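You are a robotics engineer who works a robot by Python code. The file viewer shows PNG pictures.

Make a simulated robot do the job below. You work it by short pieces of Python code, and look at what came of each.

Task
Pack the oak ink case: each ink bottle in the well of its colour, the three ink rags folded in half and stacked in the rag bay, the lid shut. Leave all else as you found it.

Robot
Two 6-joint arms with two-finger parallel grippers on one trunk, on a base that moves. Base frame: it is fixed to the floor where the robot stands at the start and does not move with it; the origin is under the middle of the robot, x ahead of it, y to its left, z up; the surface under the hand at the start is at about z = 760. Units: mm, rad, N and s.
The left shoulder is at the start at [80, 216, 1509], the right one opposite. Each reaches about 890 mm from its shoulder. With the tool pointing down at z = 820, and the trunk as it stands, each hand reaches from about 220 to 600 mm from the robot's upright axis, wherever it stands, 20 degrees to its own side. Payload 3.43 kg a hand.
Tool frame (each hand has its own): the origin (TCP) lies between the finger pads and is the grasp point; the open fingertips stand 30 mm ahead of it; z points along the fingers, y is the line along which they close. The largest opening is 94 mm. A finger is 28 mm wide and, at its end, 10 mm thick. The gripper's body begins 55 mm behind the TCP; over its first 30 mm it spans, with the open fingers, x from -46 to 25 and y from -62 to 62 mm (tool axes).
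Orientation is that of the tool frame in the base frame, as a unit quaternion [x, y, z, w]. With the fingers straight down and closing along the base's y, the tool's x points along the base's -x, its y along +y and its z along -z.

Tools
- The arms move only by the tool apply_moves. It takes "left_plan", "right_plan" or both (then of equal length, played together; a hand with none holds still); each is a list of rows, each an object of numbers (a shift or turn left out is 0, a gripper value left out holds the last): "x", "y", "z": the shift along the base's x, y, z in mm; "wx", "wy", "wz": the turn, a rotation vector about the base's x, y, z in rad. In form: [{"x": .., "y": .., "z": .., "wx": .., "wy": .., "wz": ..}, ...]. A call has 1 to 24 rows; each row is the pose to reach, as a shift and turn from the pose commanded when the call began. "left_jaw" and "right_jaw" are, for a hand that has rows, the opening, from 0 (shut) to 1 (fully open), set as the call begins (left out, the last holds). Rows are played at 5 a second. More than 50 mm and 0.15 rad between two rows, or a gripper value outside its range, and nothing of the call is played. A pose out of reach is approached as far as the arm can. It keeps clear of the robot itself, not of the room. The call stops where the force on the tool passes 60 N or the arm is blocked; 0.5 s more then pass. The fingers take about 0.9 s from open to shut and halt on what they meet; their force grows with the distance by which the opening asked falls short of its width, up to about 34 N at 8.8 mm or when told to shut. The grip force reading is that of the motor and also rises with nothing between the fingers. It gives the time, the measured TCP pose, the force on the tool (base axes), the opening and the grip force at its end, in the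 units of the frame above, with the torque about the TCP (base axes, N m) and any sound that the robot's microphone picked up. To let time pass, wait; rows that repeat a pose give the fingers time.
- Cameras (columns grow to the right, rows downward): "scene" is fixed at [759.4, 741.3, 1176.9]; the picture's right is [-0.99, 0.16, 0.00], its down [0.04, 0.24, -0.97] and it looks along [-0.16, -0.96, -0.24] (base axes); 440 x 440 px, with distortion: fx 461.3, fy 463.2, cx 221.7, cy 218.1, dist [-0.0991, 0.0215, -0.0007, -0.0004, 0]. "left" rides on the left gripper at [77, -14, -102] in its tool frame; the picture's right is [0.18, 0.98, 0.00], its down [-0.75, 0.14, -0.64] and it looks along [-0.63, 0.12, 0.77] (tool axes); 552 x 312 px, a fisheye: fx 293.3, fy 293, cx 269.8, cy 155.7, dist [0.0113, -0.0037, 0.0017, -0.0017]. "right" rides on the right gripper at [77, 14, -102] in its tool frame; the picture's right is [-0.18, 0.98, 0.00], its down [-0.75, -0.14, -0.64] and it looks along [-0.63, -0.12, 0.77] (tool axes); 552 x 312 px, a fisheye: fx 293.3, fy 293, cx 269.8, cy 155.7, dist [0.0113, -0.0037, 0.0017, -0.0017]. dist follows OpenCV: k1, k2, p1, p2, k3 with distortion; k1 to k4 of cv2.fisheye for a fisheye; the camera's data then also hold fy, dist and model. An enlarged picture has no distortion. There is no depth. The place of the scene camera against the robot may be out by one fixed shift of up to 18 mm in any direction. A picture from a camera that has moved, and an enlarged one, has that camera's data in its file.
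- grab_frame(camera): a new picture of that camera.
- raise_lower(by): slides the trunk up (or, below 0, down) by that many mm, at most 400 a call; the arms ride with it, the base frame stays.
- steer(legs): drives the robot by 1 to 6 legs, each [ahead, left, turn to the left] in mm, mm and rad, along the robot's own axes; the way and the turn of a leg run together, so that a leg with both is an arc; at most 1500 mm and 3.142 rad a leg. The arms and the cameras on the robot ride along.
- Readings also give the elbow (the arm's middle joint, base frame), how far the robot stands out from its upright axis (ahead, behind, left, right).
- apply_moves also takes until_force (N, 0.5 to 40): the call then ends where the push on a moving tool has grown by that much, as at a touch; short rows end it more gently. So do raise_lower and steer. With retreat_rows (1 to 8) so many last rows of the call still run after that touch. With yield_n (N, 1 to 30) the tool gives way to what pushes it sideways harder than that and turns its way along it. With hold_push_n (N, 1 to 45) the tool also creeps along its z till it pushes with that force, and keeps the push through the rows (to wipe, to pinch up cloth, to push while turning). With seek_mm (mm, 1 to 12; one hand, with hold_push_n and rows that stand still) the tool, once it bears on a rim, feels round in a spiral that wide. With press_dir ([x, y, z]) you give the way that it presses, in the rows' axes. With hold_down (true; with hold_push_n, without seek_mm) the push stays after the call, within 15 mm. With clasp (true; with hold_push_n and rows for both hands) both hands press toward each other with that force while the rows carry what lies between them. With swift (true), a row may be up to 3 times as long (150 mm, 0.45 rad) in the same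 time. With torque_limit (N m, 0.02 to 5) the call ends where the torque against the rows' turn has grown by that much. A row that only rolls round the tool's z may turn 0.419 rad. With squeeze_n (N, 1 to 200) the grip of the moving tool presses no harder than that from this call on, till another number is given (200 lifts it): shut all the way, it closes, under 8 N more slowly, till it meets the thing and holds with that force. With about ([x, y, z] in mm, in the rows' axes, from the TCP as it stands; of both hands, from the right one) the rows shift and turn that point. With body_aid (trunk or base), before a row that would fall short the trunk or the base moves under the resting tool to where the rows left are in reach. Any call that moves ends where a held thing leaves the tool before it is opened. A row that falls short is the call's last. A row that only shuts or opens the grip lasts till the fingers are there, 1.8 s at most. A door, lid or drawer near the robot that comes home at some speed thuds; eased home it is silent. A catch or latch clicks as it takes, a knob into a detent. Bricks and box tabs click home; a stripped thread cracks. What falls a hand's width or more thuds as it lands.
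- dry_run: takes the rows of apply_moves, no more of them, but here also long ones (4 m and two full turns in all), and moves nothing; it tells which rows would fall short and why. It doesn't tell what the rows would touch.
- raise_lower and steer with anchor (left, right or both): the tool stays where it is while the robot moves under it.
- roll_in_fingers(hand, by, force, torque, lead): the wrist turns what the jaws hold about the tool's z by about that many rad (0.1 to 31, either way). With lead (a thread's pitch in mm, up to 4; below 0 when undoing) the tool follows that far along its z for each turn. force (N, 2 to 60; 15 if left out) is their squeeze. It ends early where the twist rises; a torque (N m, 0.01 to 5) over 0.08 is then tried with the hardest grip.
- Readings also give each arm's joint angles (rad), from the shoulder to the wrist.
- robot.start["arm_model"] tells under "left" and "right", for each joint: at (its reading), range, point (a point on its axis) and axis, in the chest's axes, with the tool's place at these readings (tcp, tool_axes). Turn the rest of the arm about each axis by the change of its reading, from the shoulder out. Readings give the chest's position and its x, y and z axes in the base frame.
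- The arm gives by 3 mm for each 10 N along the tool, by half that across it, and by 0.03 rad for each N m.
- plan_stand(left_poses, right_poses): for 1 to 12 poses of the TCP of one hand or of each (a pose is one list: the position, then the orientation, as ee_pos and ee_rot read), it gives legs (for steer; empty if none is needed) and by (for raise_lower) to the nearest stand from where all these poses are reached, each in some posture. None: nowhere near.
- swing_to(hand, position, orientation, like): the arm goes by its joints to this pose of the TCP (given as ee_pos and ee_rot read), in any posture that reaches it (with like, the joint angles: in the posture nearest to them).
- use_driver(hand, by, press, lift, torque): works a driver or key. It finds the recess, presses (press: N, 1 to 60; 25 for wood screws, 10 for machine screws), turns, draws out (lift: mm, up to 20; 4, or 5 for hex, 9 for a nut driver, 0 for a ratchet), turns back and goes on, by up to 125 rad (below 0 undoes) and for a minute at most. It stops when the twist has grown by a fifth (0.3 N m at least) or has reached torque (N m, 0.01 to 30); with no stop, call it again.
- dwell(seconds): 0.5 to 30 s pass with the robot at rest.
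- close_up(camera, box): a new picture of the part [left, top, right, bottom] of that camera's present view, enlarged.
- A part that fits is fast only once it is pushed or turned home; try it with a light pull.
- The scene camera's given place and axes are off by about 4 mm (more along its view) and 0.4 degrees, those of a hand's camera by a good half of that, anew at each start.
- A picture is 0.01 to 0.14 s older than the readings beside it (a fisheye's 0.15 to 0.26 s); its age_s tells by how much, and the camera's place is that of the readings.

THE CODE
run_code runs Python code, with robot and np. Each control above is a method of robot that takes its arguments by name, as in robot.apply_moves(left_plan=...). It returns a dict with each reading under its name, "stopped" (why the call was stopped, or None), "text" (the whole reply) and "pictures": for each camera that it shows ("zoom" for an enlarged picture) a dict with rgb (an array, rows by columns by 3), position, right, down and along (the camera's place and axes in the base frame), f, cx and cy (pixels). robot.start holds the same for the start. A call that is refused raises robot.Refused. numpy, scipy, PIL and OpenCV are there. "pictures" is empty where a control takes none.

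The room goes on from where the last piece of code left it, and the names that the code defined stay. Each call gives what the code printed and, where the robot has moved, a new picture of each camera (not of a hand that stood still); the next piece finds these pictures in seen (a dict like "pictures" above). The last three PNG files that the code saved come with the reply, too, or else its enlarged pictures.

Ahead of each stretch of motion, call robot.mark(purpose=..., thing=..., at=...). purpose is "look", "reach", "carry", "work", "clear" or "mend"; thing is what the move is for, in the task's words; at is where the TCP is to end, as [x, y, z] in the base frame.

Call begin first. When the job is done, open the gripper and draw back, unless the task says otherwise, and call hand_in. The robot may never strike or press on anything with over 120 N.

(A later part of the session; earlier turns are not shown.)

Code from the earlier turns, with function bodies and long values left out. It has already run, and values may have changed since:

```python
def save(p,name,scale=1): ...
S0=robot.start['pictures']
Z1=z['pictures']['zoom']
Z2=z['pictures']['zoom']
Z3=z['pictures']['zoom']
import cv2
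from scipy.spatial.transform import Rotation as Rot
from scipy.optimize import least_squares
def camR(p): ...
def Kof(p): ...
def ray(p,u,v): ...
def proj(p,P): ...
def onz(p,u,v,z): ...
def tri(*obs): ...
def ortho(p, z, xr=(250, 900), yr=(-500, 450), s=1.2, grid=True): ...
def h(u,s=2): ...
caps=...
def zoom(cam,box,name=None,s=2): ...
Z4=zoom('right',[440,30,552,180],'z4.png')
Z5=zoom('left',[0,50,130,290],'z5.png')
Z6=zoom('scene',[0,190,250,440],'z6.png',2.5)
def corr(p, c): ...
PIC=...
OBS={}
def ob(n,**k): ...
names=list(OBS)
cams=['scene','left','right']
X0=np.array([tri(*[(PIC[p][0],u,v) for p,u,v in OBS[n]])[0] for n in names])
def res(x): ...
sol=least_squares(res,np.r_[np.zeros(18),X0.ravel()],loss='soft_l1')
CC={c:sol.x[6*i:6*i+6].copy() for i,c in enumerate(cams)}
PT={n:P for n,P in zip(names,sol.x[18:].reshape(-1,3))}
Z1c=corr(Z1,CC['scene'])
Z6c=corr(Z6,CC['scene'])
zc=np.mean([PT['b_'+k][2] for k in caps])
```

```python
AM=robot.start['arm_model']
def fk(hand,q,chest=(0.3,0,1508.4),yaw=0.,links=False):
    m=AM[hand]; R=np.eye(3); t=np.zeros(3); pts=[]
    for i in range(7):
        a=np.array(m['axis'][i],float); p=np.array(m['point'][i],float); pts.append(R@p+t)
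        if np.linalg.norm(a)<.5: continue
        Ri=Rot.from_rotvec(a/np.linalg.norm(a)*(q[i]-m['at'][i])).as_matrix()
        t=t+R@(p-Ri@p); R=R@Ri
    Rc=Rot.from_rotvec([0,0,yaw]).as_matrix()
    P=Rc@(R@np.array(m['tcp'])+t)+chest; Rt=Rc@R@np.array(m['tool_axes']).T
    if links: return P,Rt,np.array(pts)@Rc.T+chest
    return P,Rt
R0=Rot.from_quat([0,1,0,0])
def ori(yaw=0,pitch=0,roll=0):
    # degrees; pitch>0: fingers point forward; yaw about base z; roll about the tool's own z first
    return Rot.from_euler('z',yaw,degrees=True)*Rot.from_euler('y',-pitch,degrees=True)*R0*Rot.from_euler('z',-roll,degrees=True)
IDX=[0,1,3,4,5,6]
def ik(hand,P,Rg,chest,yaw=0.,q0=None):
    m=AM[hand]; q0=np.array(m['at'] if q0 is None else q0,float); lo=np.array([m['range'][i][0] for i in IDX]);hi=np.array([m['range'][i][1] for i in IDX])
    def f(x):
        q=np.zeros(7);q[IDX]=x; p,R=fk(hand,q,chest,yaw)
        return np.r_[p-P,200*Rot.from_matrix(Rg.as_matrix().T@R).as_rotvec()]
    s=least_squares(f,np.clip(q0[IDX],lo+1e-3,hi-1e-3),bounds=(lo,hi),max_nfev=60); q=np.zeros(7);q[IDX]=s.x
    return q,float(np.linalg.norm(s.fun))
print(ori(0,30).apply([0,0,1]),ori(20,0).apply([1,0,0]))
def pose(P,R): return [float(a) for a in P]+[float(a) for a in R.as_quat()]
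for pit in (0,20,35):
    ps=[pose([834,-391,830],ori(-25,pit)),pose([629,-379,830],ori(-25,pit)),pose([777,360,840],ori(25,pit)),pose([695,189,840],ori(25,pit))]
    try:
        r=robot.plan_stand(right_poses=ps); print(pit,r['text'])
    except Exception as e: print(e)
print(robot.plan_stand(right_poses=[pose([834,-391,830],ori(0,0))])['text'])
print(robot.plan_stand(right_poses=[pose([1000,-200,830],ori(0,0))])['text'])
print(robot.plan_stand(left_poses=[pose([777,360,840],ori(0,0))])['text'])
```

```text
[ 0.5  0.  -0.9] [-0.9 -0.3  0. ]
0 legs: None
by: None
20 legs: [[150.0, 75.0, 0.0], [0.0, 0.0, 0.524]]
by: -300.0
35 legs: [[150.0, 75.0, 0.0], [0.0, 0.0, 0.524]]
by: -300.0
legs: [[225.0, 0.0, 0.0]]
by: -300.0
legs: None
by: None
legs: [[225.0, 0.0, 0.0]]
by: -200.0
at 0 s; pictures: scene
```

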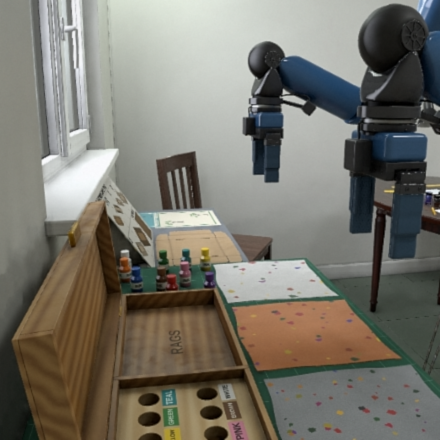

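```python
for P in ([870,-216,830],[900,-216,830],[940,-216,830],[980,-216,830],[400,-1100,1000],[-1000,0,1000],[400,1100,1000],[1000,-216,1200]):
    r=robot.plan_stand(right_poses=[pose(P,ori(0,0))]); print(P,r['text'].replace('\n',' '))
r=robot.dry_run(right_plan=[dict(x=110,y=-25,z=-230)]); print(r['text'])
r=robot.dry_run(right_plan=[dict(x=310,y=-215,z=-230)]); print(r['text'])
```

```text
[870, -216, 830] legs: [[150.0, -75.0, 0.0], [0.0, 0.0, 0.524]] by: -300.0
[900, -216, 830] legs: [[150.0, -75.0, 0.0], [0.0, 0.0, 0.524]] by: -300.0
[940, -216, 830] legs: [[150.0, -75.0, 0.0], [0.0, 0.0, 1.047]] by: -300.0
[980, -216, 830] legs: None by: None
[400, -1100, 1000] legs: [[0.0, -600.0, 0.0]] by: 0.0
[-1000, 0, 1000] legs: None by: None
[400, 1100, 1000] legs: [[75.0, 900.0, 0.0], [0.0, 0.0, 0.262]] by: 0.0
[1000, -216, 1200] legs: [[150.0, -75.0, 0.0], [0.0, 0.0, 1.047]] by: 0.0
right hand would fall short: row 1 (row 1: the arm is stretched; short by 51.0 mm and 0.0 rad; the last pose is in reach with the trunk moved by -200.0 mm; with body_aid the robot looks for a place from which the rows are in reach)
right hand would fall short: row 1 (row 1: the arm is stretched; short by 241.0 mm and 0.0 rad; no clear posture reaches the last pose from here; it does with the base 200.0 mm ahead and 0.0 to the left and the trunk moved by -300.0; with body_aid the robot looks for a place from which the rows are in reach)
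at 0 s; pictures: scene
```

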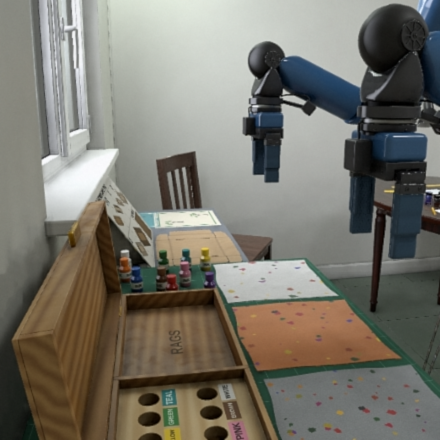

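```python
Z7=zoom('right',[10,130,200,312],'z7.png')
Z8=zoom('scene',[30,140,180,290],'z8.png',2.5)
Z9=zoom('scene',[0,195,130,325],'z9.png',2.5)
```

```text
at 0 s; pictures: z7.png, z8.png, z9.png
```

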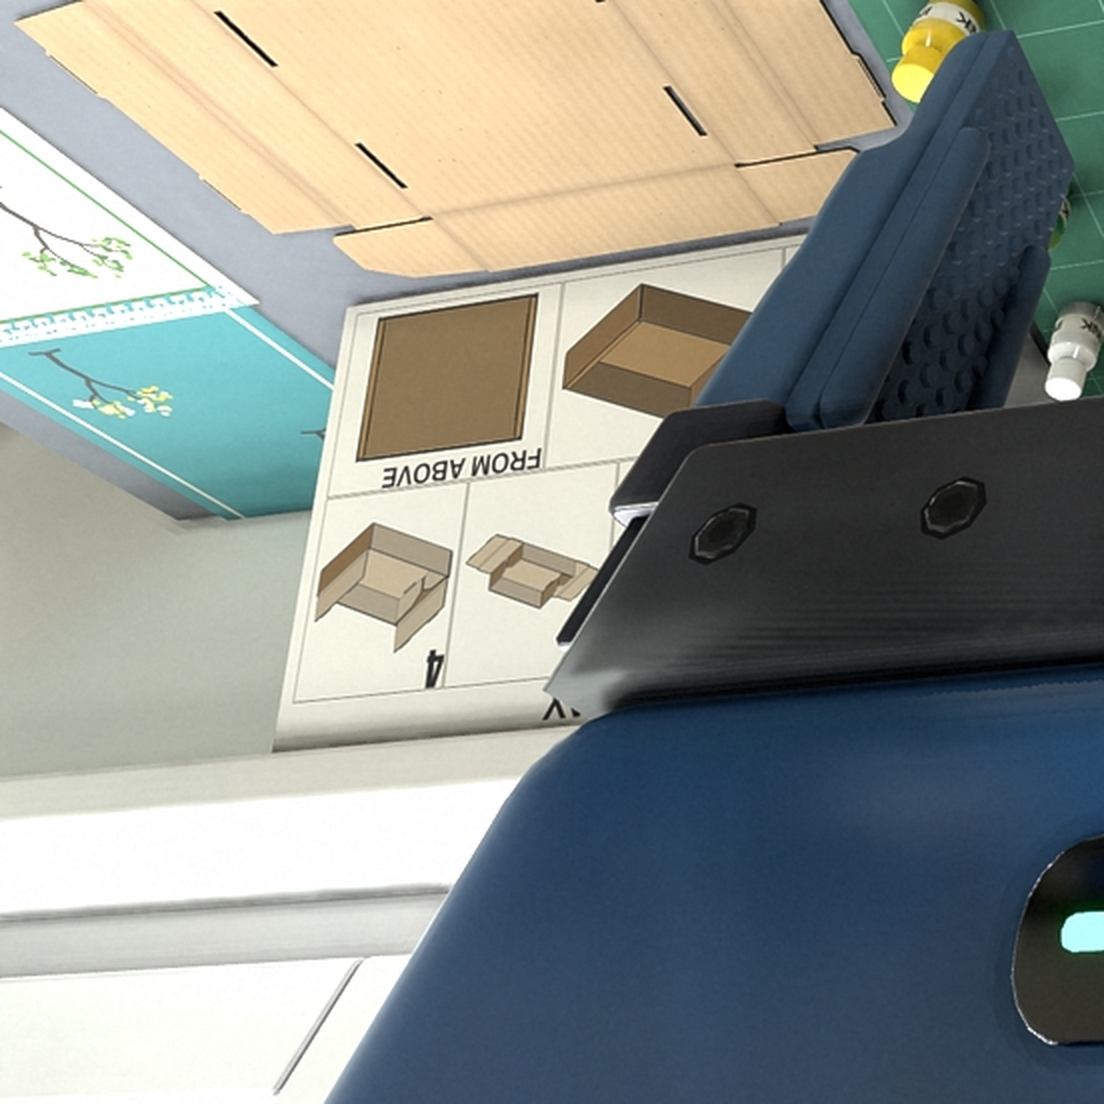

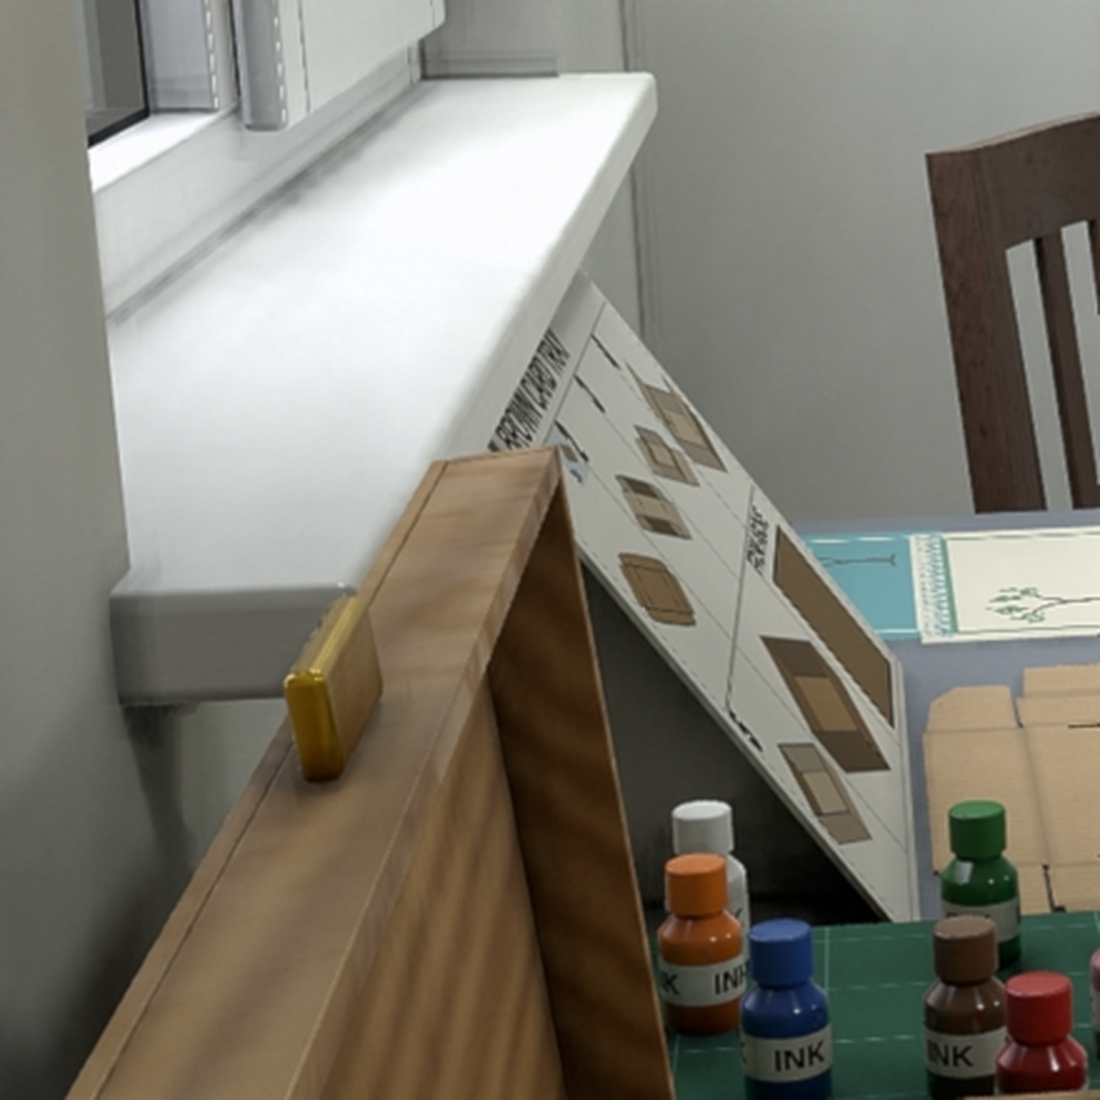

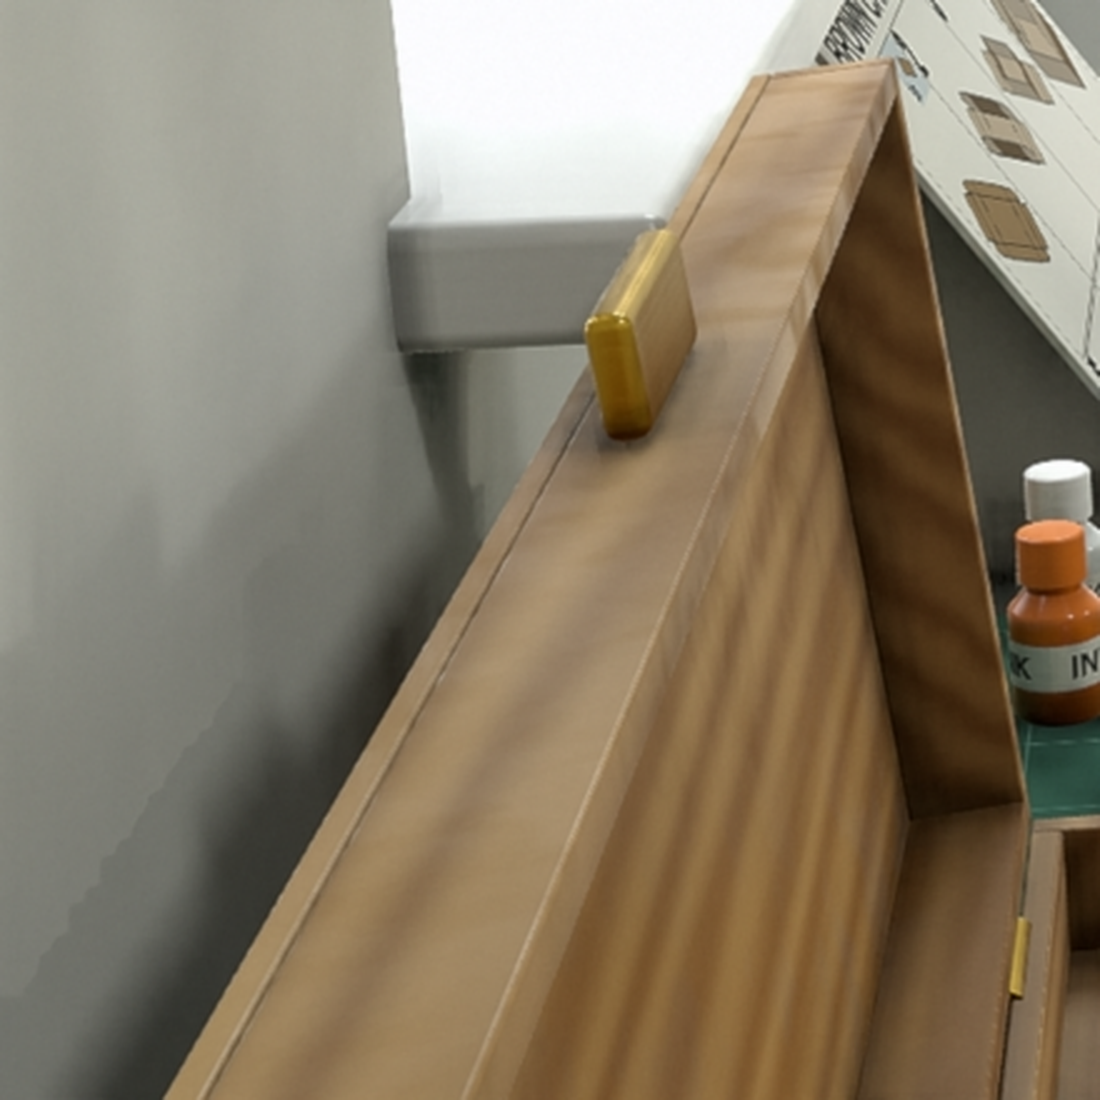

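```python
Z7c=corr(Z7,CC['right']);Z8c=corr(Z8,CC['scene']);Z9c=corr(Z9,CC['scene']);Z5c=corr(Z5,CC['left']);Sc=corr(S0['scene'],CC['scene']);Rc_=corr(S0['right'],CC['right']);Lc_=corr(S0['left'],CC['left'])
A=tri((Z7c,h(346),h(307)),(Z8c,h(901,2.5),h(660,2.5)));print('card far bottom',A)
B=tri((Z7c,h(274),h(750)),(Z8c,h(580,2.5),h(268,2.5)));print('card far top',B)
C=tri((Z7c,h(327),h(498)),(Z8c,h(752,2.5),h(487,2.5)));print('card far mid',C)
D=tri((Z7c,h(752),h(312)),(Z8c,h(792,2.5),h(700,2.5)))
n=np.cross(B[0]-A[0],[0,1,0]);n/=np.linalg.norm(n)
def onplane(p,u,v,P0,n):
    o,d=ray(p,u,v); return o+d*((P0-o)@n)/(d@n)
for uv in [(890,915),(725,722),(585,562)]: print('card near edge',onplane(Z8c,h(uv[0],2.5),h(uv[1],2.5),A[0],n))
for x in (880,900,920): print('sill corner if x',x,onplane(Z8c,h(350,2.5),h(587,2.5),np.array([x,0,0]),np.array([1.,0,0])))
o,d=ray(Z7c,h(100),h(815)); print([o+d*(x-o[0])/d[0] for x in (880,900,920)])
print('tab',tri((Z9c,h(633,2.5),h(318,2.5)),(Rc_,h(1277,2.5),h(672,2.5))),tri((Z9c,h(678,2.5),h(232,2.5)),(Rc_,h(1203,2.5),h(699,2.5))))
for uv in [(260,600),(72,650),(93,648)]: print('lid left',onplane(Z6c,h(uv[0],2.5),h(uv[1],2.5),np.array([0,397,0]),np.array([0,1.,0])))
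for uv in [(482,48),(412,57),(552,436)]: print('lid right',onplane(Z6c,h(uv[0],2.5),h(uv[1],2.5),np.array([0,-153.5,0]),np.array([0,1.,0])))
print(onz(corr(Z3,CC['left']),h(1051),h(418),800),onz(corr(Z3,CC['left']),h(1020),h(412),800))
def chk(hand,P,R,chest,yaw):
    q,e=ik(hand,np.array(P,float),R,np.array(chest,float),yaw); L=fk(hand,q,np.array(chest,float),yaw,True)[2]
    return f"q {np.round(q[IDX],2).tolist()} err {e:.1f} elbow {L[3].round()}"
BOT={k[2:]:PT[k] for k in PT if k.startswith('b_')}; WELL={k[2:]:PT[k] for k in PT if k.startswith('w_')}
for chest,yaw in (([150,75,1300],0.524),):
  for k in BOT:
    print(k,chk('right',BOT[k]+[0,0,10],ori(-15,20),chest,yaw),'|',chk('right',BOT[k]+[0,0,100],ori(-15,20),chest,yaw))
    print('   ',chk('right',WELL[k]+[0,0,52],ori(20,20),chest,yaw))
```

```text
card far bottom (array([ 762.2, -871.9,  736.2]), [0.6, 0.6])
card far top (array([ 908.8, -866.5,  944.1]), [3.6, 3.6])
card far mid (array([ 832.2, -864.4,  831.3]), [1.2, 1.2])
card near edge [ 770.3 -461.6  747.8]
card near edge [ 828.2 -454.8  829.9]
card near edge [ 874.6 -445.3  895.6]
sill corner if x 880 [ 880.    30.4 1005.6]
sill corner if x 900 [900.  -92.  975.8]
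sill corner if x 920 [ 920.  -214.5  945.9]
[array([ 880. , -902.8,  987.4]), array([ 900. , -937.2,  979.4]), array([ 920. , -971.7,  971.3])]
tab (array([ 866. ,  149. , 1018.4]), [0.2, 0.2]) (array([ 867.7,   88.7, 1018. ]), [0.7, 0.7])
lid left [ 845.6  397.  1003.5]
lid left [880.5 397.  996. ]
lid left [876.7 397.  996. ]
lid right [ 852.8 -153.5  998.4]
lid right [ 884.5 -153.5  995.2]
lid right [ 831.5 -153.5  803.9]
[626.9 393.8 800. ] [626.6 385.5 800. ]
white q [1.12, 0.52, 1.21, 0.12, -1.4, -0.34] err 0.0 elbow [ 503. -192. 1005.] | q [1.12, 0.57, 1.41, 0.11, -1.65, -0.31] err 0.0 elbow [ 514. -200. 1015.]
    q [-0.14, 0.11, 1.85, -0.11, -1.62, 0.29] err 0.0 elbow [387. -25. 944.]
orange q [1.03, 0.42, 1.37, 0.08, -1.46, -0.24] err 0.0 elbow [ 487. -160.  985.] | q [1.03, 0.48, 1.56, 0.08, -1.71, -0.22] err 0.0 elbow [ 504. -169.  997.]
    q [-0.24, 0.52, 1.25, -0.14, -1.44, 0.41] err 0.0 elbow [ 480.   74. 1003.]
blue q [0.92, 0.26, 1.62, 0.04, -1.53, -0.13] err 0.0 elbow [ 446. -121.  959.] | q [0.92, 0.34, 1.8, 0.05, -1.79, -0.11] err 0.0 elbow [ 470. -131.  971.]
    q [-0.41, 0.44, 1.37, -0.19, -1.52, 0.57] err 0.0 elbow [440.  80. 989.]
brown q [0.96, 0.11, 1.82, 0.06, -1.58, -0.16] err 0.0 elbow [ 396. -104.  944.] | q [0.96, 0.2, 2.0, 0.06, -1.86, -0.15] err 0.0 elbow [ 426. -118.  953.]
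    q [-0.22, 0.18, 1.75, -0.13, -1.61, 0.37] err 0.0 elbow [402.  -3. 950.]
red q [0.84, 0.0, 1.94, 0.02, -1.6, -0.05] err 0.0 elbow [363. -84. 938.] | q [0.84, 0.1, 2.13, 0.02, -1.89, -0.05] err 0.0 elbow [398. -95. 944.]
    q [-0.29, 0.62, 1.07, -0.16, -1.38, 0.47] err 0.0 elbow [ 492.  103. 1026.]
pink q [1.09, 0.01, 1.94, 0.1, -1.61, -0.28] err 0.0 elbow [362. -94. 938.] | q [1.09, 0.11, 2.12, 0.11, -1.9, -0.25] err 0.0 elbow [ 392. -113.  944.]
    q [-0.29, 0.26, 1.64, -0.15, -1.59, 0.44] err 0.0 elbow [415.  23. 960.]
purple q [0.94, -0.21, 2.16, 0.05, -1.6, -0.15] err 0.0 elbow [291. -56. 938.] | q [0.94, -0.1, 2.36, 0.06, -1.92, -0.13] err 0.0 elbow [328. -72. 936.]
    q [-0.35, 0.35, 1.51, -0.17, -1.56, 0.51] err 0.0 elbow [428.  50. 972.]
yellow q [1.41, 0.07, 1.87, 0.2, -1.65, -0.58] err 0.0 elbow [ 366. -120.  941.] | q [1.41, 0.16, 2.05, 0.22, -1.92, -0.52] err 0.0 elbow [ 387. -146.  949.]
    q [-0.17, 0.43, 1.39, -0.12, -1.49, 0.34] err 0.0 elbow [468.  47. 986.]
green q [1.21, 0.26, 1.61, 0.14, -1.56, -0.41] err 0.0 elbow [ 428. -155.  960.] | q [1.21, 0.34, 1.79, 0.15, -1.81, -0.37] err 0.0 elbow [ 448. -171.  971.]
    q [-0.11, 0.36, 1.5, -0.09, -1.52, 0.27] err 0.0 elbow [457.  23. 973.]
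teal q [1.31, 0.15, 1.76, 0.17, -1.61, -0.49] err 0.0 elbow [ 391. -136.  948.] | q [1.31, 0.24, 1.95, 0.18, -1.88, -0.44] err 0.0 elbow [ 413. -158.  957.]
    q [-0.03, 0.29, 1.6, -0.07, -1.55, 0.19] err 0.0 elbow [446.   1. 964.]
at 0 s; pictures: none, as the robot has not moved
```

```python
LAST=dict(robot.start)
def upd(r):
    global LAST
    LAST.update({k:v for k,v in r.items()}); return r
def brief(r,hands=('right',)):
    s=f"t={r.get('time')} stopped={r.get('stopped')}"
    for hd in hands:
        if hd+'_ee_pos' in r: s+=f" | {hd} {np.array(r[hd+'_ee_pos'])} F{np.array(r[hd+'_wrist_force'])} open {r[hd+'_opening']} grip {r[hd+'_grasp_force']}"
    extra=[l for l in r['text'].split('\n') if not l.startswith(('time','left_','right_','trunk travel','robot x','stands out','chest'))]
    print(s,*extra)
robot.mark(purpose='reach',thing='ink bottles',at=[692,187,1058])
r=upd(robot.steer(legs=[[166.2,34.0,0.524]])); print(r['text'])
```

```text
time: 2.3
left_ee_pos: [434.7, 547.0, 1046.3]
left_ee_rot: [-0.263, 0.965, 0.0, 0.001]
left_wrist_force: [-0.6, -0.1, 1.8]
left_moment: [-0.08, -0.02, 0.05]
left_opening: 93.9
left_grasp_force: 0.1
left_joint angles: [0.11, 0.197, 0.0, 1.777, 0.0, -1.974, -0.11]
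left_elbow: [189.0, 365.0, 1160.0]
right_ee_pos: [683.7, 188.3, 1058.8]
right_ee_rot: [-0.262, 0.965, 0.0, 0.0]
right_wrist_force: [-0.4, 0.6, 0.9]
right_moment: [-0.05, 0.07, -0.02]
right_opening: 93.9
right_grasp_force: 0.1
right_joint angles: [-0.093, 0.293, 0.0, 1.684, 0.0, -1.977, 0.093]
right_elbow: [436.0, 10.0, 1172.0]
trunk travel left (down, up): [-840.0, 0.0]
robot x, y, heading: [145.2, 71.1, 0.531]
stands out: [570.0, 380.0, 380.0, 370.0]
chest position: [142.9, 72.6, 1508.4]
chest axes: [[0.8622, 0.5066, 0.001], [-0.5066, 0.8622, 0.0007], [-0.0006, -0.0011, 1.0]]
at 2 s; pictures: scene, right, left
```

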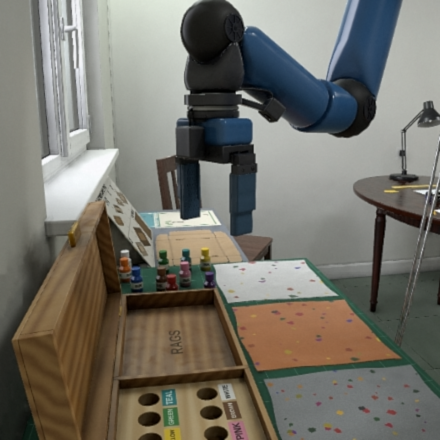

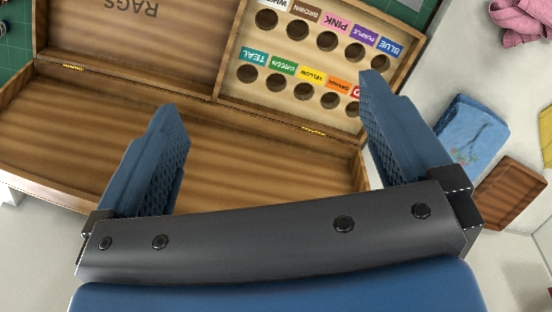

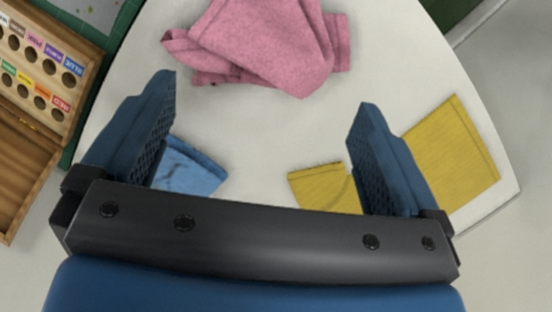

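```python
S1=dict(seen)
print('pink tip',tri((S0['left'],h(1018,2.5),h(210,2.5)),(S1['left'],161,40)))
print('pink corner',tri((S0['left'],h(1287,2.5),h(230,2.5)),(S1['left'],301,98)))
print('pink c2',tri((S0['left'],h(1096,2.5),h(190,2.5)),(S1['left'],196,42)))
print('yellow c',tri((S0['left'],h(1247,2.5),h(375,2.5)),(S1['left'],287,172)))
Z10=zoom('right',[225,0,410,125],'z10.png')
Z11=zoom('left',[0,0,110,125],'z11.png')
save(np.hstack([ortho(S0['left'],735,(300,900),(350,1000),0.9),ortho(S1['left'],735,(300,900),(350,1000),0.9)]),'o.png')
```

```text
pink tip (array([538.3, 460. , 806.7]), [2.0, 2.0])
pink corner (array([483.8, 640.3, 827.9]), [0.5, 0.5])
pink c2 (array([511.2, 497.8, 813.3]), [1.8, 1.8])
yellow c (array([612. , 738.8, 790.1]), [0.5, 0.5])
at 2 s; pictures: z10.png, z11.png, o.png
```

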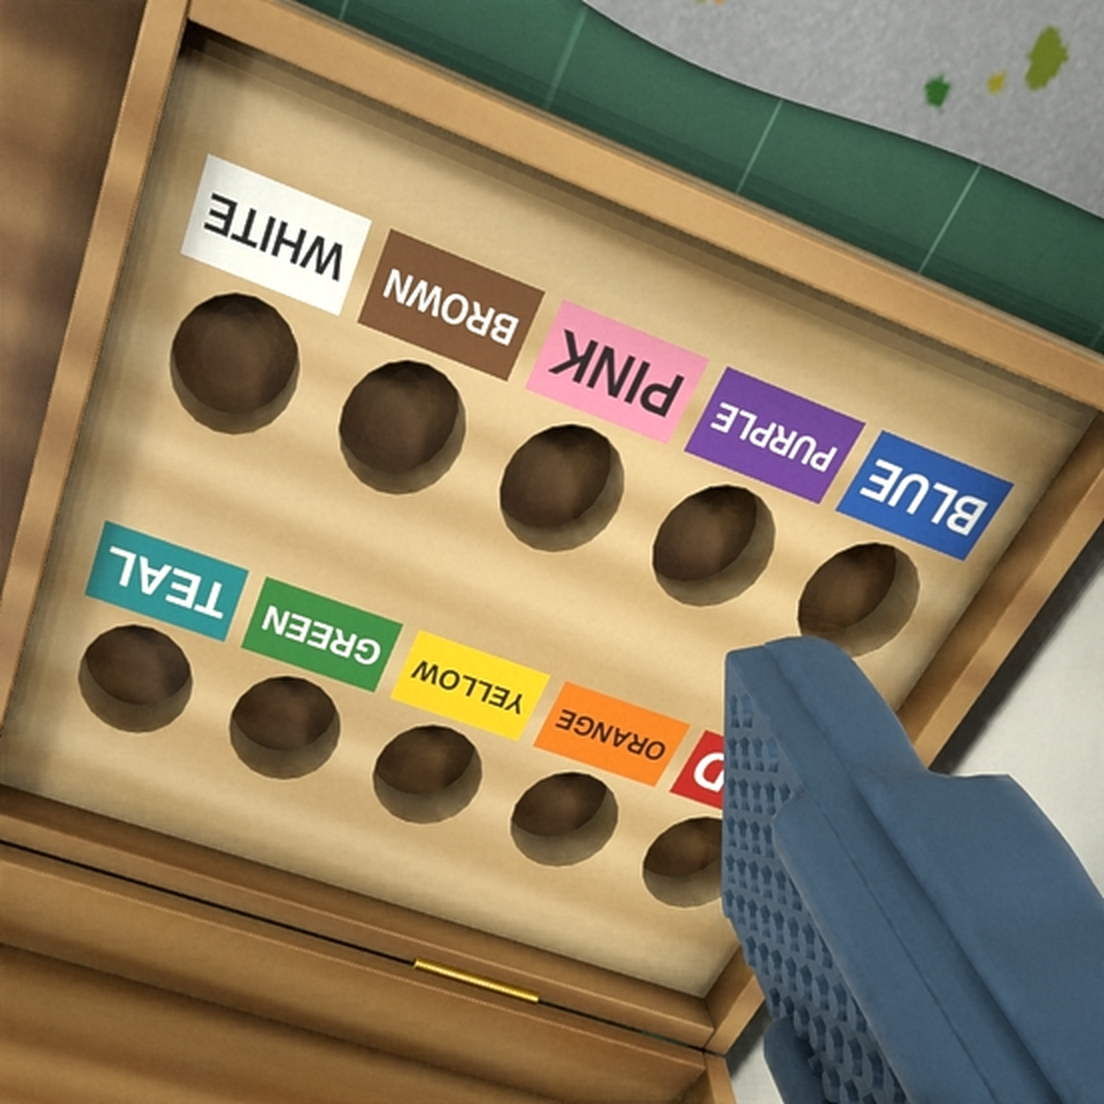

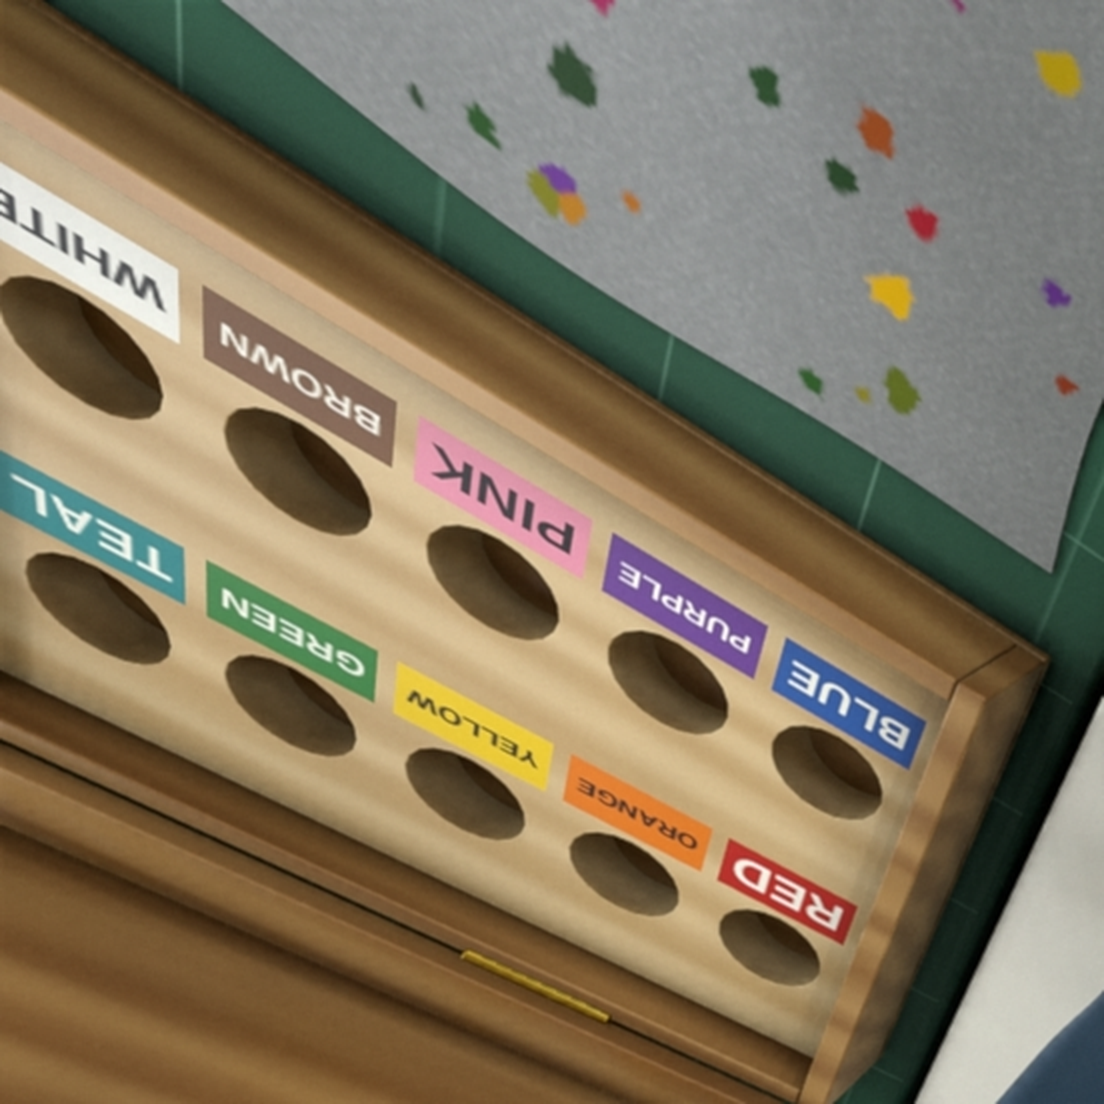

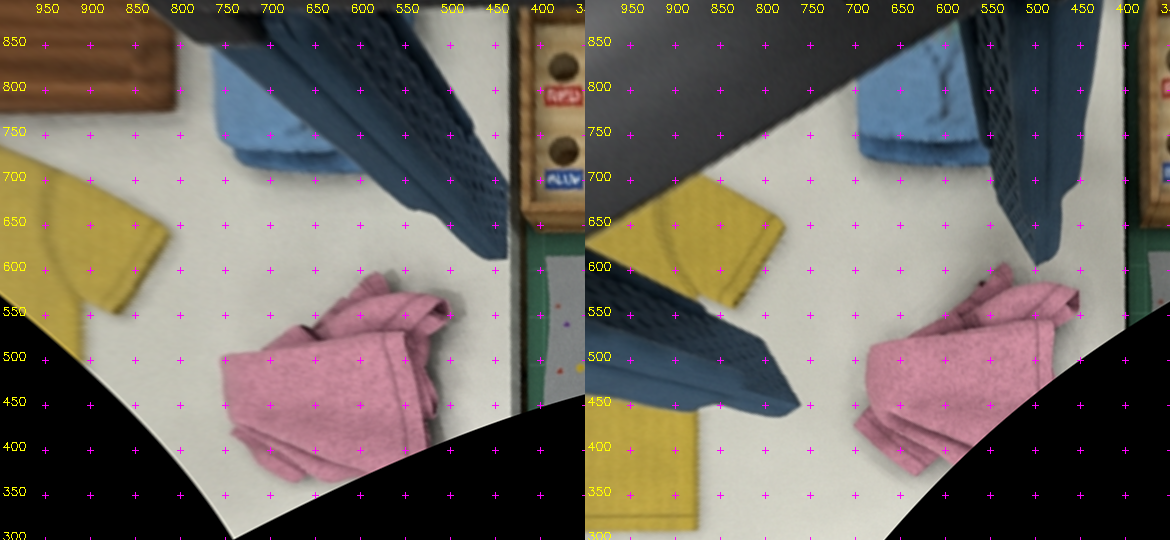

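```python
from scipy.spatial.transform import Slerp
from scipy.ndimage import map_coordinates, gaussian_filter
print(LAST['right_ee_rot'],LAST['right_ee_pos'])
def sample(p,P,ch=None):
    uv=proj(p,P); im=p['rgb'].astype(float)
    ok=np.isfinite(uv).all(1)&(uv[:,0]>1)&(uv[:,1]>1)&(uv[:,0]<im.shape[1]-2)&(uv[:,1]<im.shape[0]-2); uv=np.nan_to_num(uv)
    return np.stack([map_coordinates(im[...,c],[uv[:,1],uv[:,0]],order=1,mode='nearest') for c in range(3)],1),ok
def well_edges(p,C,r0=15.2,w=3.0):
    out=[]; rs=np.arange(r0-w,r0+w,0.1)
    for a in np.arange(0,2*np.pi,np.pi/30):
        P=C+np.outer(rs,[np.cos(a),np.sin(a),0]); c,ok=sample(p,P)
        if not ok.all(): continue
        g=gaussian_filter(c[:,0],2.0); d=np.gradient(g); i=np.argmax(d)
        o=c[-4:].mean(0)
        if 4<i<len(rs)-5 and g[-1]-g[0]>25 and o[0]>o[2]+10: out.append(P[i])
    return np.array(out)
def fit_well(p,C):
    C=np.array(C,float)
    for it in range(2):
        E=well_edges(p,C)
        if len(E)<25: return None
        s=least_squares(lambda x:np.hypot(E[:,0]-x[0],E[:,1]-x[1])-x[2],[C[0],C[1],15.2],loss='cauchy',f_scale=0.2); C[:2]=s.x[:2]
    return C,s.x[2],len(E),np.median(abs(s.fun))
WOBS=[]
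for nm,p,cam in (('Z3',Z3,'left'),('Z4',Z4,'right'),('Z10',Z10,'right'),('Z11',Z11,'left'),('Z6',Z6,'scene')):
    pc=corr(p,CC[cam])
    for k in WELL:
        f=fit_well(pc,[*WELL[k][:2],783.7])
        if f: print(nm,k,np.round(f[0]-WELL[k],2)[:2].tolist(),round(f[1],2),f[2],round(f[3],2)); WOBS.append((nm,k,proj(pc,f[0])[0]))

CMD={}
def sync(*hands):
    for hd in hands: CMD[hd]=(np.array(LAST[hd+'_ee_pos'],float),Rot.from_quat(LAST[hd+'_ee_rot']))
sync('left','right')
def dense(start,wps,rad=40):
    Ps=[np.array(start[0],float)]+[np.array(w[0],float) for w in wps]; Rs=[start[1]]+[w[1] for w in wps]
    sl=Slerp(range(len(Rs)),Rot.concatenate(Rs)); n=len(Ps)-1; pts=[];us=[]
    L=[max(np.linalg.norm(Ps[i+1]-Ps[i]),1e-6) for i in range(n)]
    rr=[0]+[min(wps[i-1][2] if len(wps[i-1])>2 else rad,L[i-1]*(0.5 if i>1 else 0.9),L[i]*(0.5 if i<n-1 else 0.9)) for i in range(1,n)]+[0]
    for i in range(n):
        a,b=rr[i]/L[i],1-rr[i+1]/L[i]
        for t in np.linspace(a,b,40): pts.append(Ps[i]+(Ps[i+1]-Ps[i])*t);us.append(i+t)
        if i<n-1:
            c=rr[i+1]/L[i+1]; A=pts[-1];B=Ps[i+1];C=B+(Ps[i+2]-B)*c
            for t in np.linspace(0,1,20)[1:-1]:
                pts.append((1-t)**2*A+2*t*(1-t)*B+t*t*C); us.append((1-t)**2*(i+b)+2*t*(1-t)*(i+1)+t*t*(i+1+c))
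    return np.array(pts),sl(np.clip(us,0,n))
def plan(wp,v=46,w=0.135,rad=40,up=(0.4,0.75),down=(0.7,0.42,0.18),N=None):
    D={hd:dense(CMD[hd],ws,rad) for hd,ws in wp.items()}; S={}
    for hd,(P,R) in D.items():
        S[hd]=np.r_[0,np.cumsum(np.maximum(np.linalg.norm(np.diff(P,axis=0),axis=1)/v,(R[1:]*R[:-1].inv()).magnitude()/w)+1e-9)]
    tot=max(s[-1] for s in S.values()); n=1
    while True:
        st=np.array([min(up[i] if i<len(up) else 1,down[::-1][n-1-i] if n-1-i<len(down) else 1) for i in range(n)])
        if st.sum()>=tot and (N is None or n>=N): break
        n+=1
    fr=np.cumsum(st)/st.sum(); out={}
    for hd,(P,R) in D.items():
        s=np.minimum(fr*S[hd][-1],S[hd][-1]); out[hd]=(np.stack([np.interp(s,S[hd],P[:,i]) for i in range(3)],1),Slerp(S[hd],R)(s))
    return out
def rows_of(hd,P,R):
    P0,Rr=CMD[hd]; return [dict(zip(['x','y','z','wx','wy','wz'],map(float,np.r_[P[i]-P0,(R[i]*Rr.inv()).as_rotvec()]))) for i in range(len(P))]
def dry(pl):
    print(len(next(iter(pl.values()))[0]),'rows:',robot.dry_run(**{hd+'_plan':rows_of(hd,*v)[:24] for hd,v in pl.items()})['text'])
def play(pl,jaw={},quiet=False,**kw):
    n=len(next(iter(pl.values()))[0]); assert n<=24,n
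    a={hd+'_plan':rows_of(hd,*v) for hd,v in pl.items()}; a.update({hd+'_jaw':float(j)/94 for hd,j in jaw.items()})
    r=upd(robot.apply_moves(**a,**kw))
    for hd,(P,R) in pl.items():
        CMD[hd]=(P[-1].copy(),R[len(P)-1])
        if r['stopped'] or 'hold_push_n' in kw or 'yield_n' in kw: sync(hd)
    if not quiet:
        brief(r,pl.keys())
        for hd in pl: print('   err',hd,np.array(r[hd+'_ee_pos'])-pl[hd][0][-1],np.round((Rot.from_quat(r[hd+'_ee_rot'])*pl[hd][1][n-1].inv()).as_rotvec()*1000))
    return r
PITCH=20; GZ=809.5; TIPIN=22
def tcp_for(capxy,z,R): return np.array([capxy[0],capxy[1],z])-R.apply([0,0,TIPIN])
Rp=ori(-10,PITCH); Rw=ori(10,PITCH)
pl=plan({'right':[(tcp_for(BOT['red'],GZ+45+205,Rp),Rp)],'left':[(CMD['left'][0]+[0,0,130],ori(30,32))]}); dry(pl)
```

```text
[-0.262, 0.965, 0.0, 0.0] [683.7, 188.3, 1058.8]
Z3 white [0.67, -0.0] 15.08 60 0.09
Z3 brown [0.69, -0.11] 15.08 60 0.08
Z3 pink [0.62, -0.1] 15.08 60 0.08
Z3 purple [0.4, 0.0] 15.09 60 0.06
Z3 blue [0.51, 0.14] 15.05 55 0.07
Z3 teal [0.37, -0.0] 15.09 56 0.09
Z3 green [0.29, -0.08] 15.04 60 0.06
Z3 yellow [0.61, 0.2] 15.05 60 0.09
Z3 orange [0.4, 0.07] 15.06 60 0.06
Z3 red [0.34, 0.02] 15.02 60 0.07
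Z4 white [0.42, 0.22] 15.12 60 0.08
Z4 brown [0.46, 0.05] 15.12 60 0.08
Z4 pink [0.4, -0.1] 15.14 60 0.12
Z4 purple [0.21, -0.12] 15.1 60 0.11
Z4 blue [0.28, -0.14] 15.09 55 0.14
Z4 teal [-0.05, -0.13] 15.08 57 0.1
Z4 green [-0.16, -0.32] 15.09 60 0.11
Z4 yellow [0.18, -0.27] 15.05 60 0.11
Z4 orange [-0.03, -0.54] 15.05 60 0.11
Z4 red [-0.15, -0.67] 15.1 60 0.16
Z10 white [1.31, -1.43] 15.21 60 0.03
Z10 brown [1.37, -1.41] 15.19 60 0.09
Z10 pink [1.38, -1.3] 15.21 60 0.08
Z10 purple [1.21, -1.09] 15.19 60 0.09
Z10 blue [1.34, -0.88] 15.18 45 0.06
Z10 teal [1.33, -1.6] 15.22 58 0.09
Z10 green [1.34, -1.54] 15.22 60 0.07
Z10 yellow [1.66, -1.17] 15.2 60 0.09
Z10 orange [1.46, -1.22] 15.21 60 0.1
Z10 red [1.43, -1.11] 15.19 39 0.09
Z11 brown [2.27, -3.23] 15.16 60 0.07
Z11 pink [2.33, -3.17] 15.13 60 0.08
Z11 blue [2.31, -2.75] 15.13 55 0.07
Z11 green [2.17, -3.14] 15.12 60 0.09
Z11 yellow [2.54, -2.83] 15.13 60 0.08
Z11 orange [2.38, -2.92] 15.1 60 0.09
Z11 red [2.43, -2.76] 15.09 60 0.09
Z6 white [-0.06, -0.48] 15.01 60 0.14
Z6 brown [-0.05, -0.57] 15.03 60 0.1
Z6 pink [-0.11, -0.5] 15.06 60 0.08
Z6 teal [-0.12, 0.14] 15.04 60 0.14
Z6 green [-0.13, 0.01] 15.05 60 0.11
Z6 yellow [-0.01, 0.25] 15.03 36 0.07
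11 rows: every row is in reach
at 2 s; pictures: scene
```

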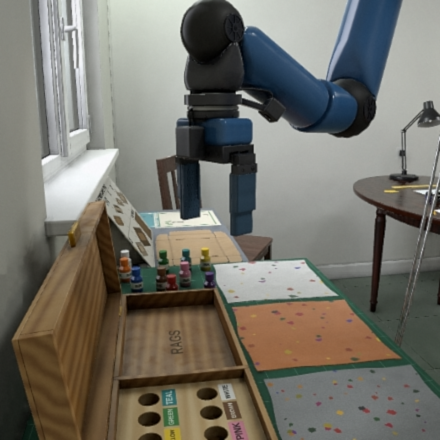

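```python
robot.mark(purpose='reach',thing='red ink bottle',at=tcp_for(BOT['red'],GZ+45,Rp).tolist())
r=play(pl,jaw={'right':32})
ZA=zoom('right',[150,0,400,200],'za.png')
print(LAST['chest position'])
```

```text
t=5.0 stopped=None | right [ 717.8 -196.1 1079.9] F[-0.7 -0.1 -0.1] open 32.3 grip 0.2 | left [ 435.9  547.8 1175.5] F[0.7 0.5 1.4] open 93.9 grip 0.1 left joints allow a turn about the tool's z of: [2.793, -2.967] right joints allow a turn about the tool's z of: [3.142, -2.793]
   err right [ 0.5  0.9 -0.3] [ 2. -0.  4.]
   err left [ 1.2  0.8 -0.8] [-2.  7. -2.]
[144.0, 74.1, 1508.4]
at 5 s; pictures: scene, right, left, za.png
```

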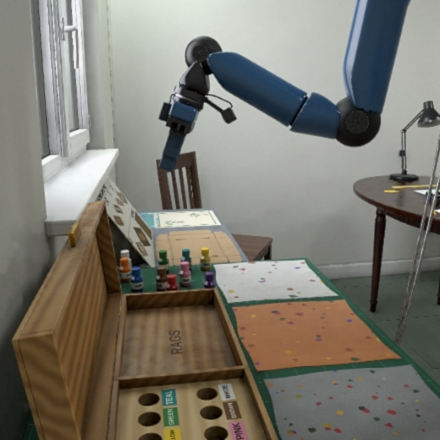

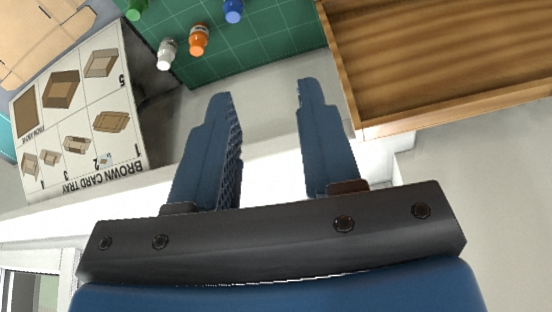

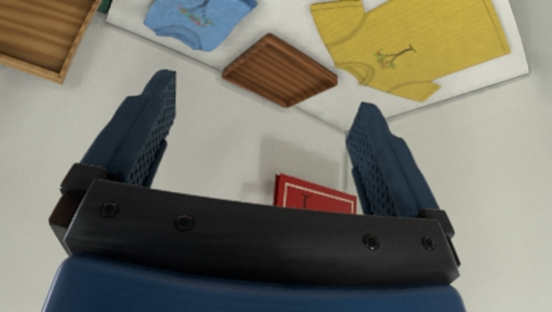

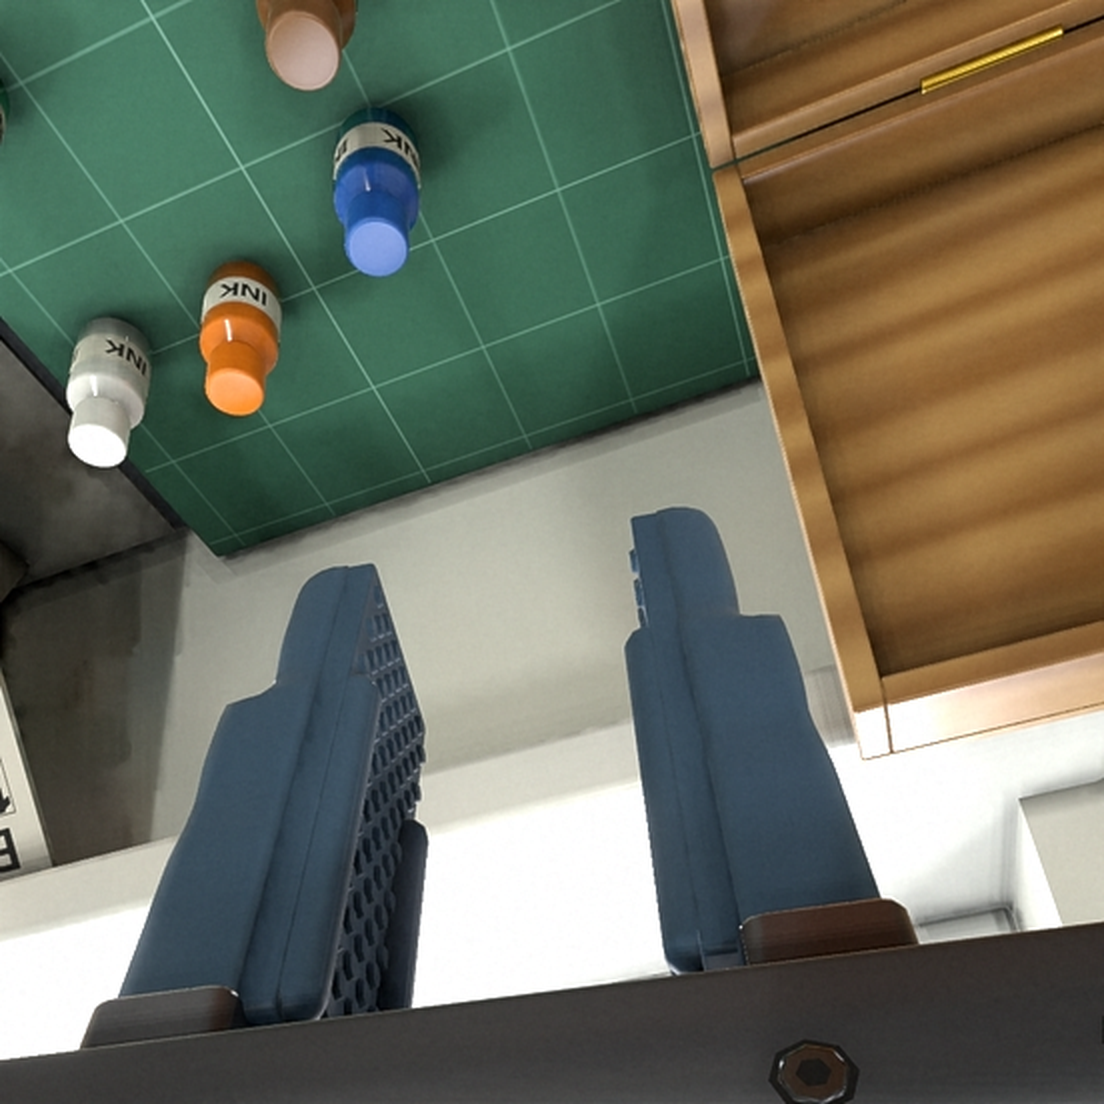

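```python
SA=dict(seen)
r=upd(robot.raise_lower(by=-205)); brief(r,('left','right')); print(r['chest position'],r['chest axes'],r['right_joint angles'])
for hd in CMD: CMD[hd]=(CMD[hd][0]+[0,0,-205],CMD[hd][1])
ZB=zoom('right',[130,0,400,230],'zb.png')
```

```text
t=8.1 stopped=None | left [436.1 548.  971.4] F[0.3 0.1 3.1] open 93.9 grip 0.1 | right [ 717.8 -196.2  875.2] F[-0.9 -0.5  0.6] open 32.3 grip 0.0
[143.9, 74.2, 1303.7] [[0.8624, 0.5063, 0.0], [-0.5063, 0.8624, 0.0], [0.0, 0.0, 1.0]] [0.866, 0.04, 0.0, 2.047, 0.058, -1.744, -0.143]
at 8 s; pictures: scene, right, left, zb.png
```

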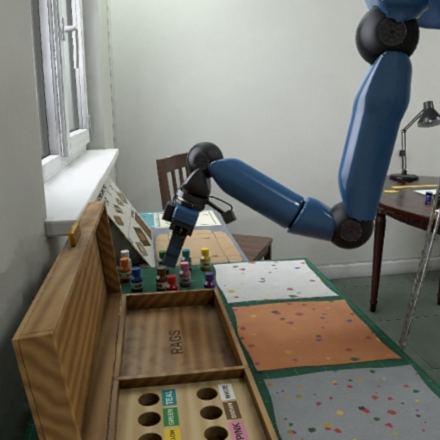

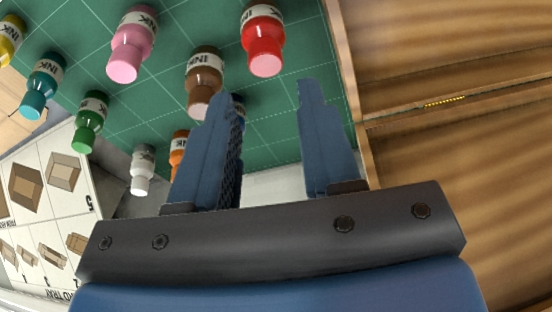

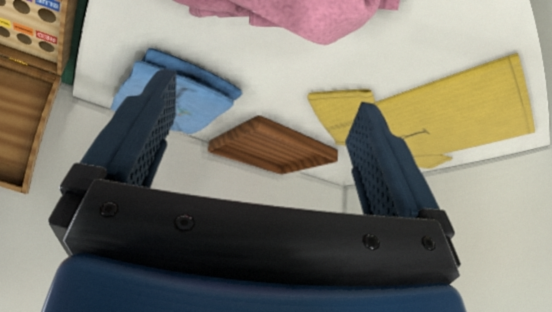

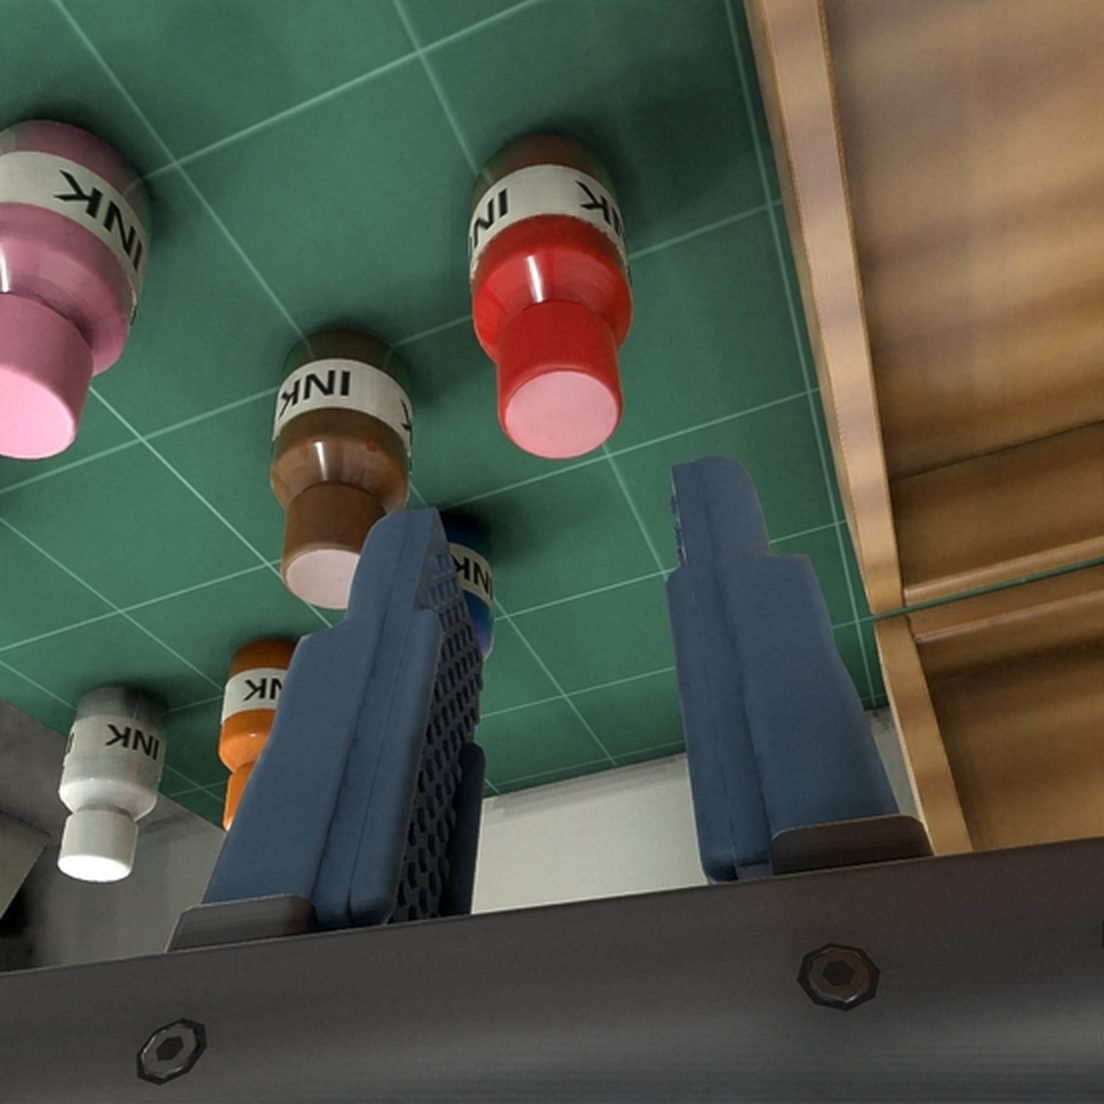

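```python
SB=dict(seen)
ZC=zoom('right',[0,0,170,200],'zc.png')
ims=[ortho(corr(p,CC['right']),760,(590,930),(-430,-130),1.6) for p in (Z2,ZA,ZB)]
save(np.hstack(ims),'o.png')
```

```text
at 8 s; pictures: zc.png, o.png
```

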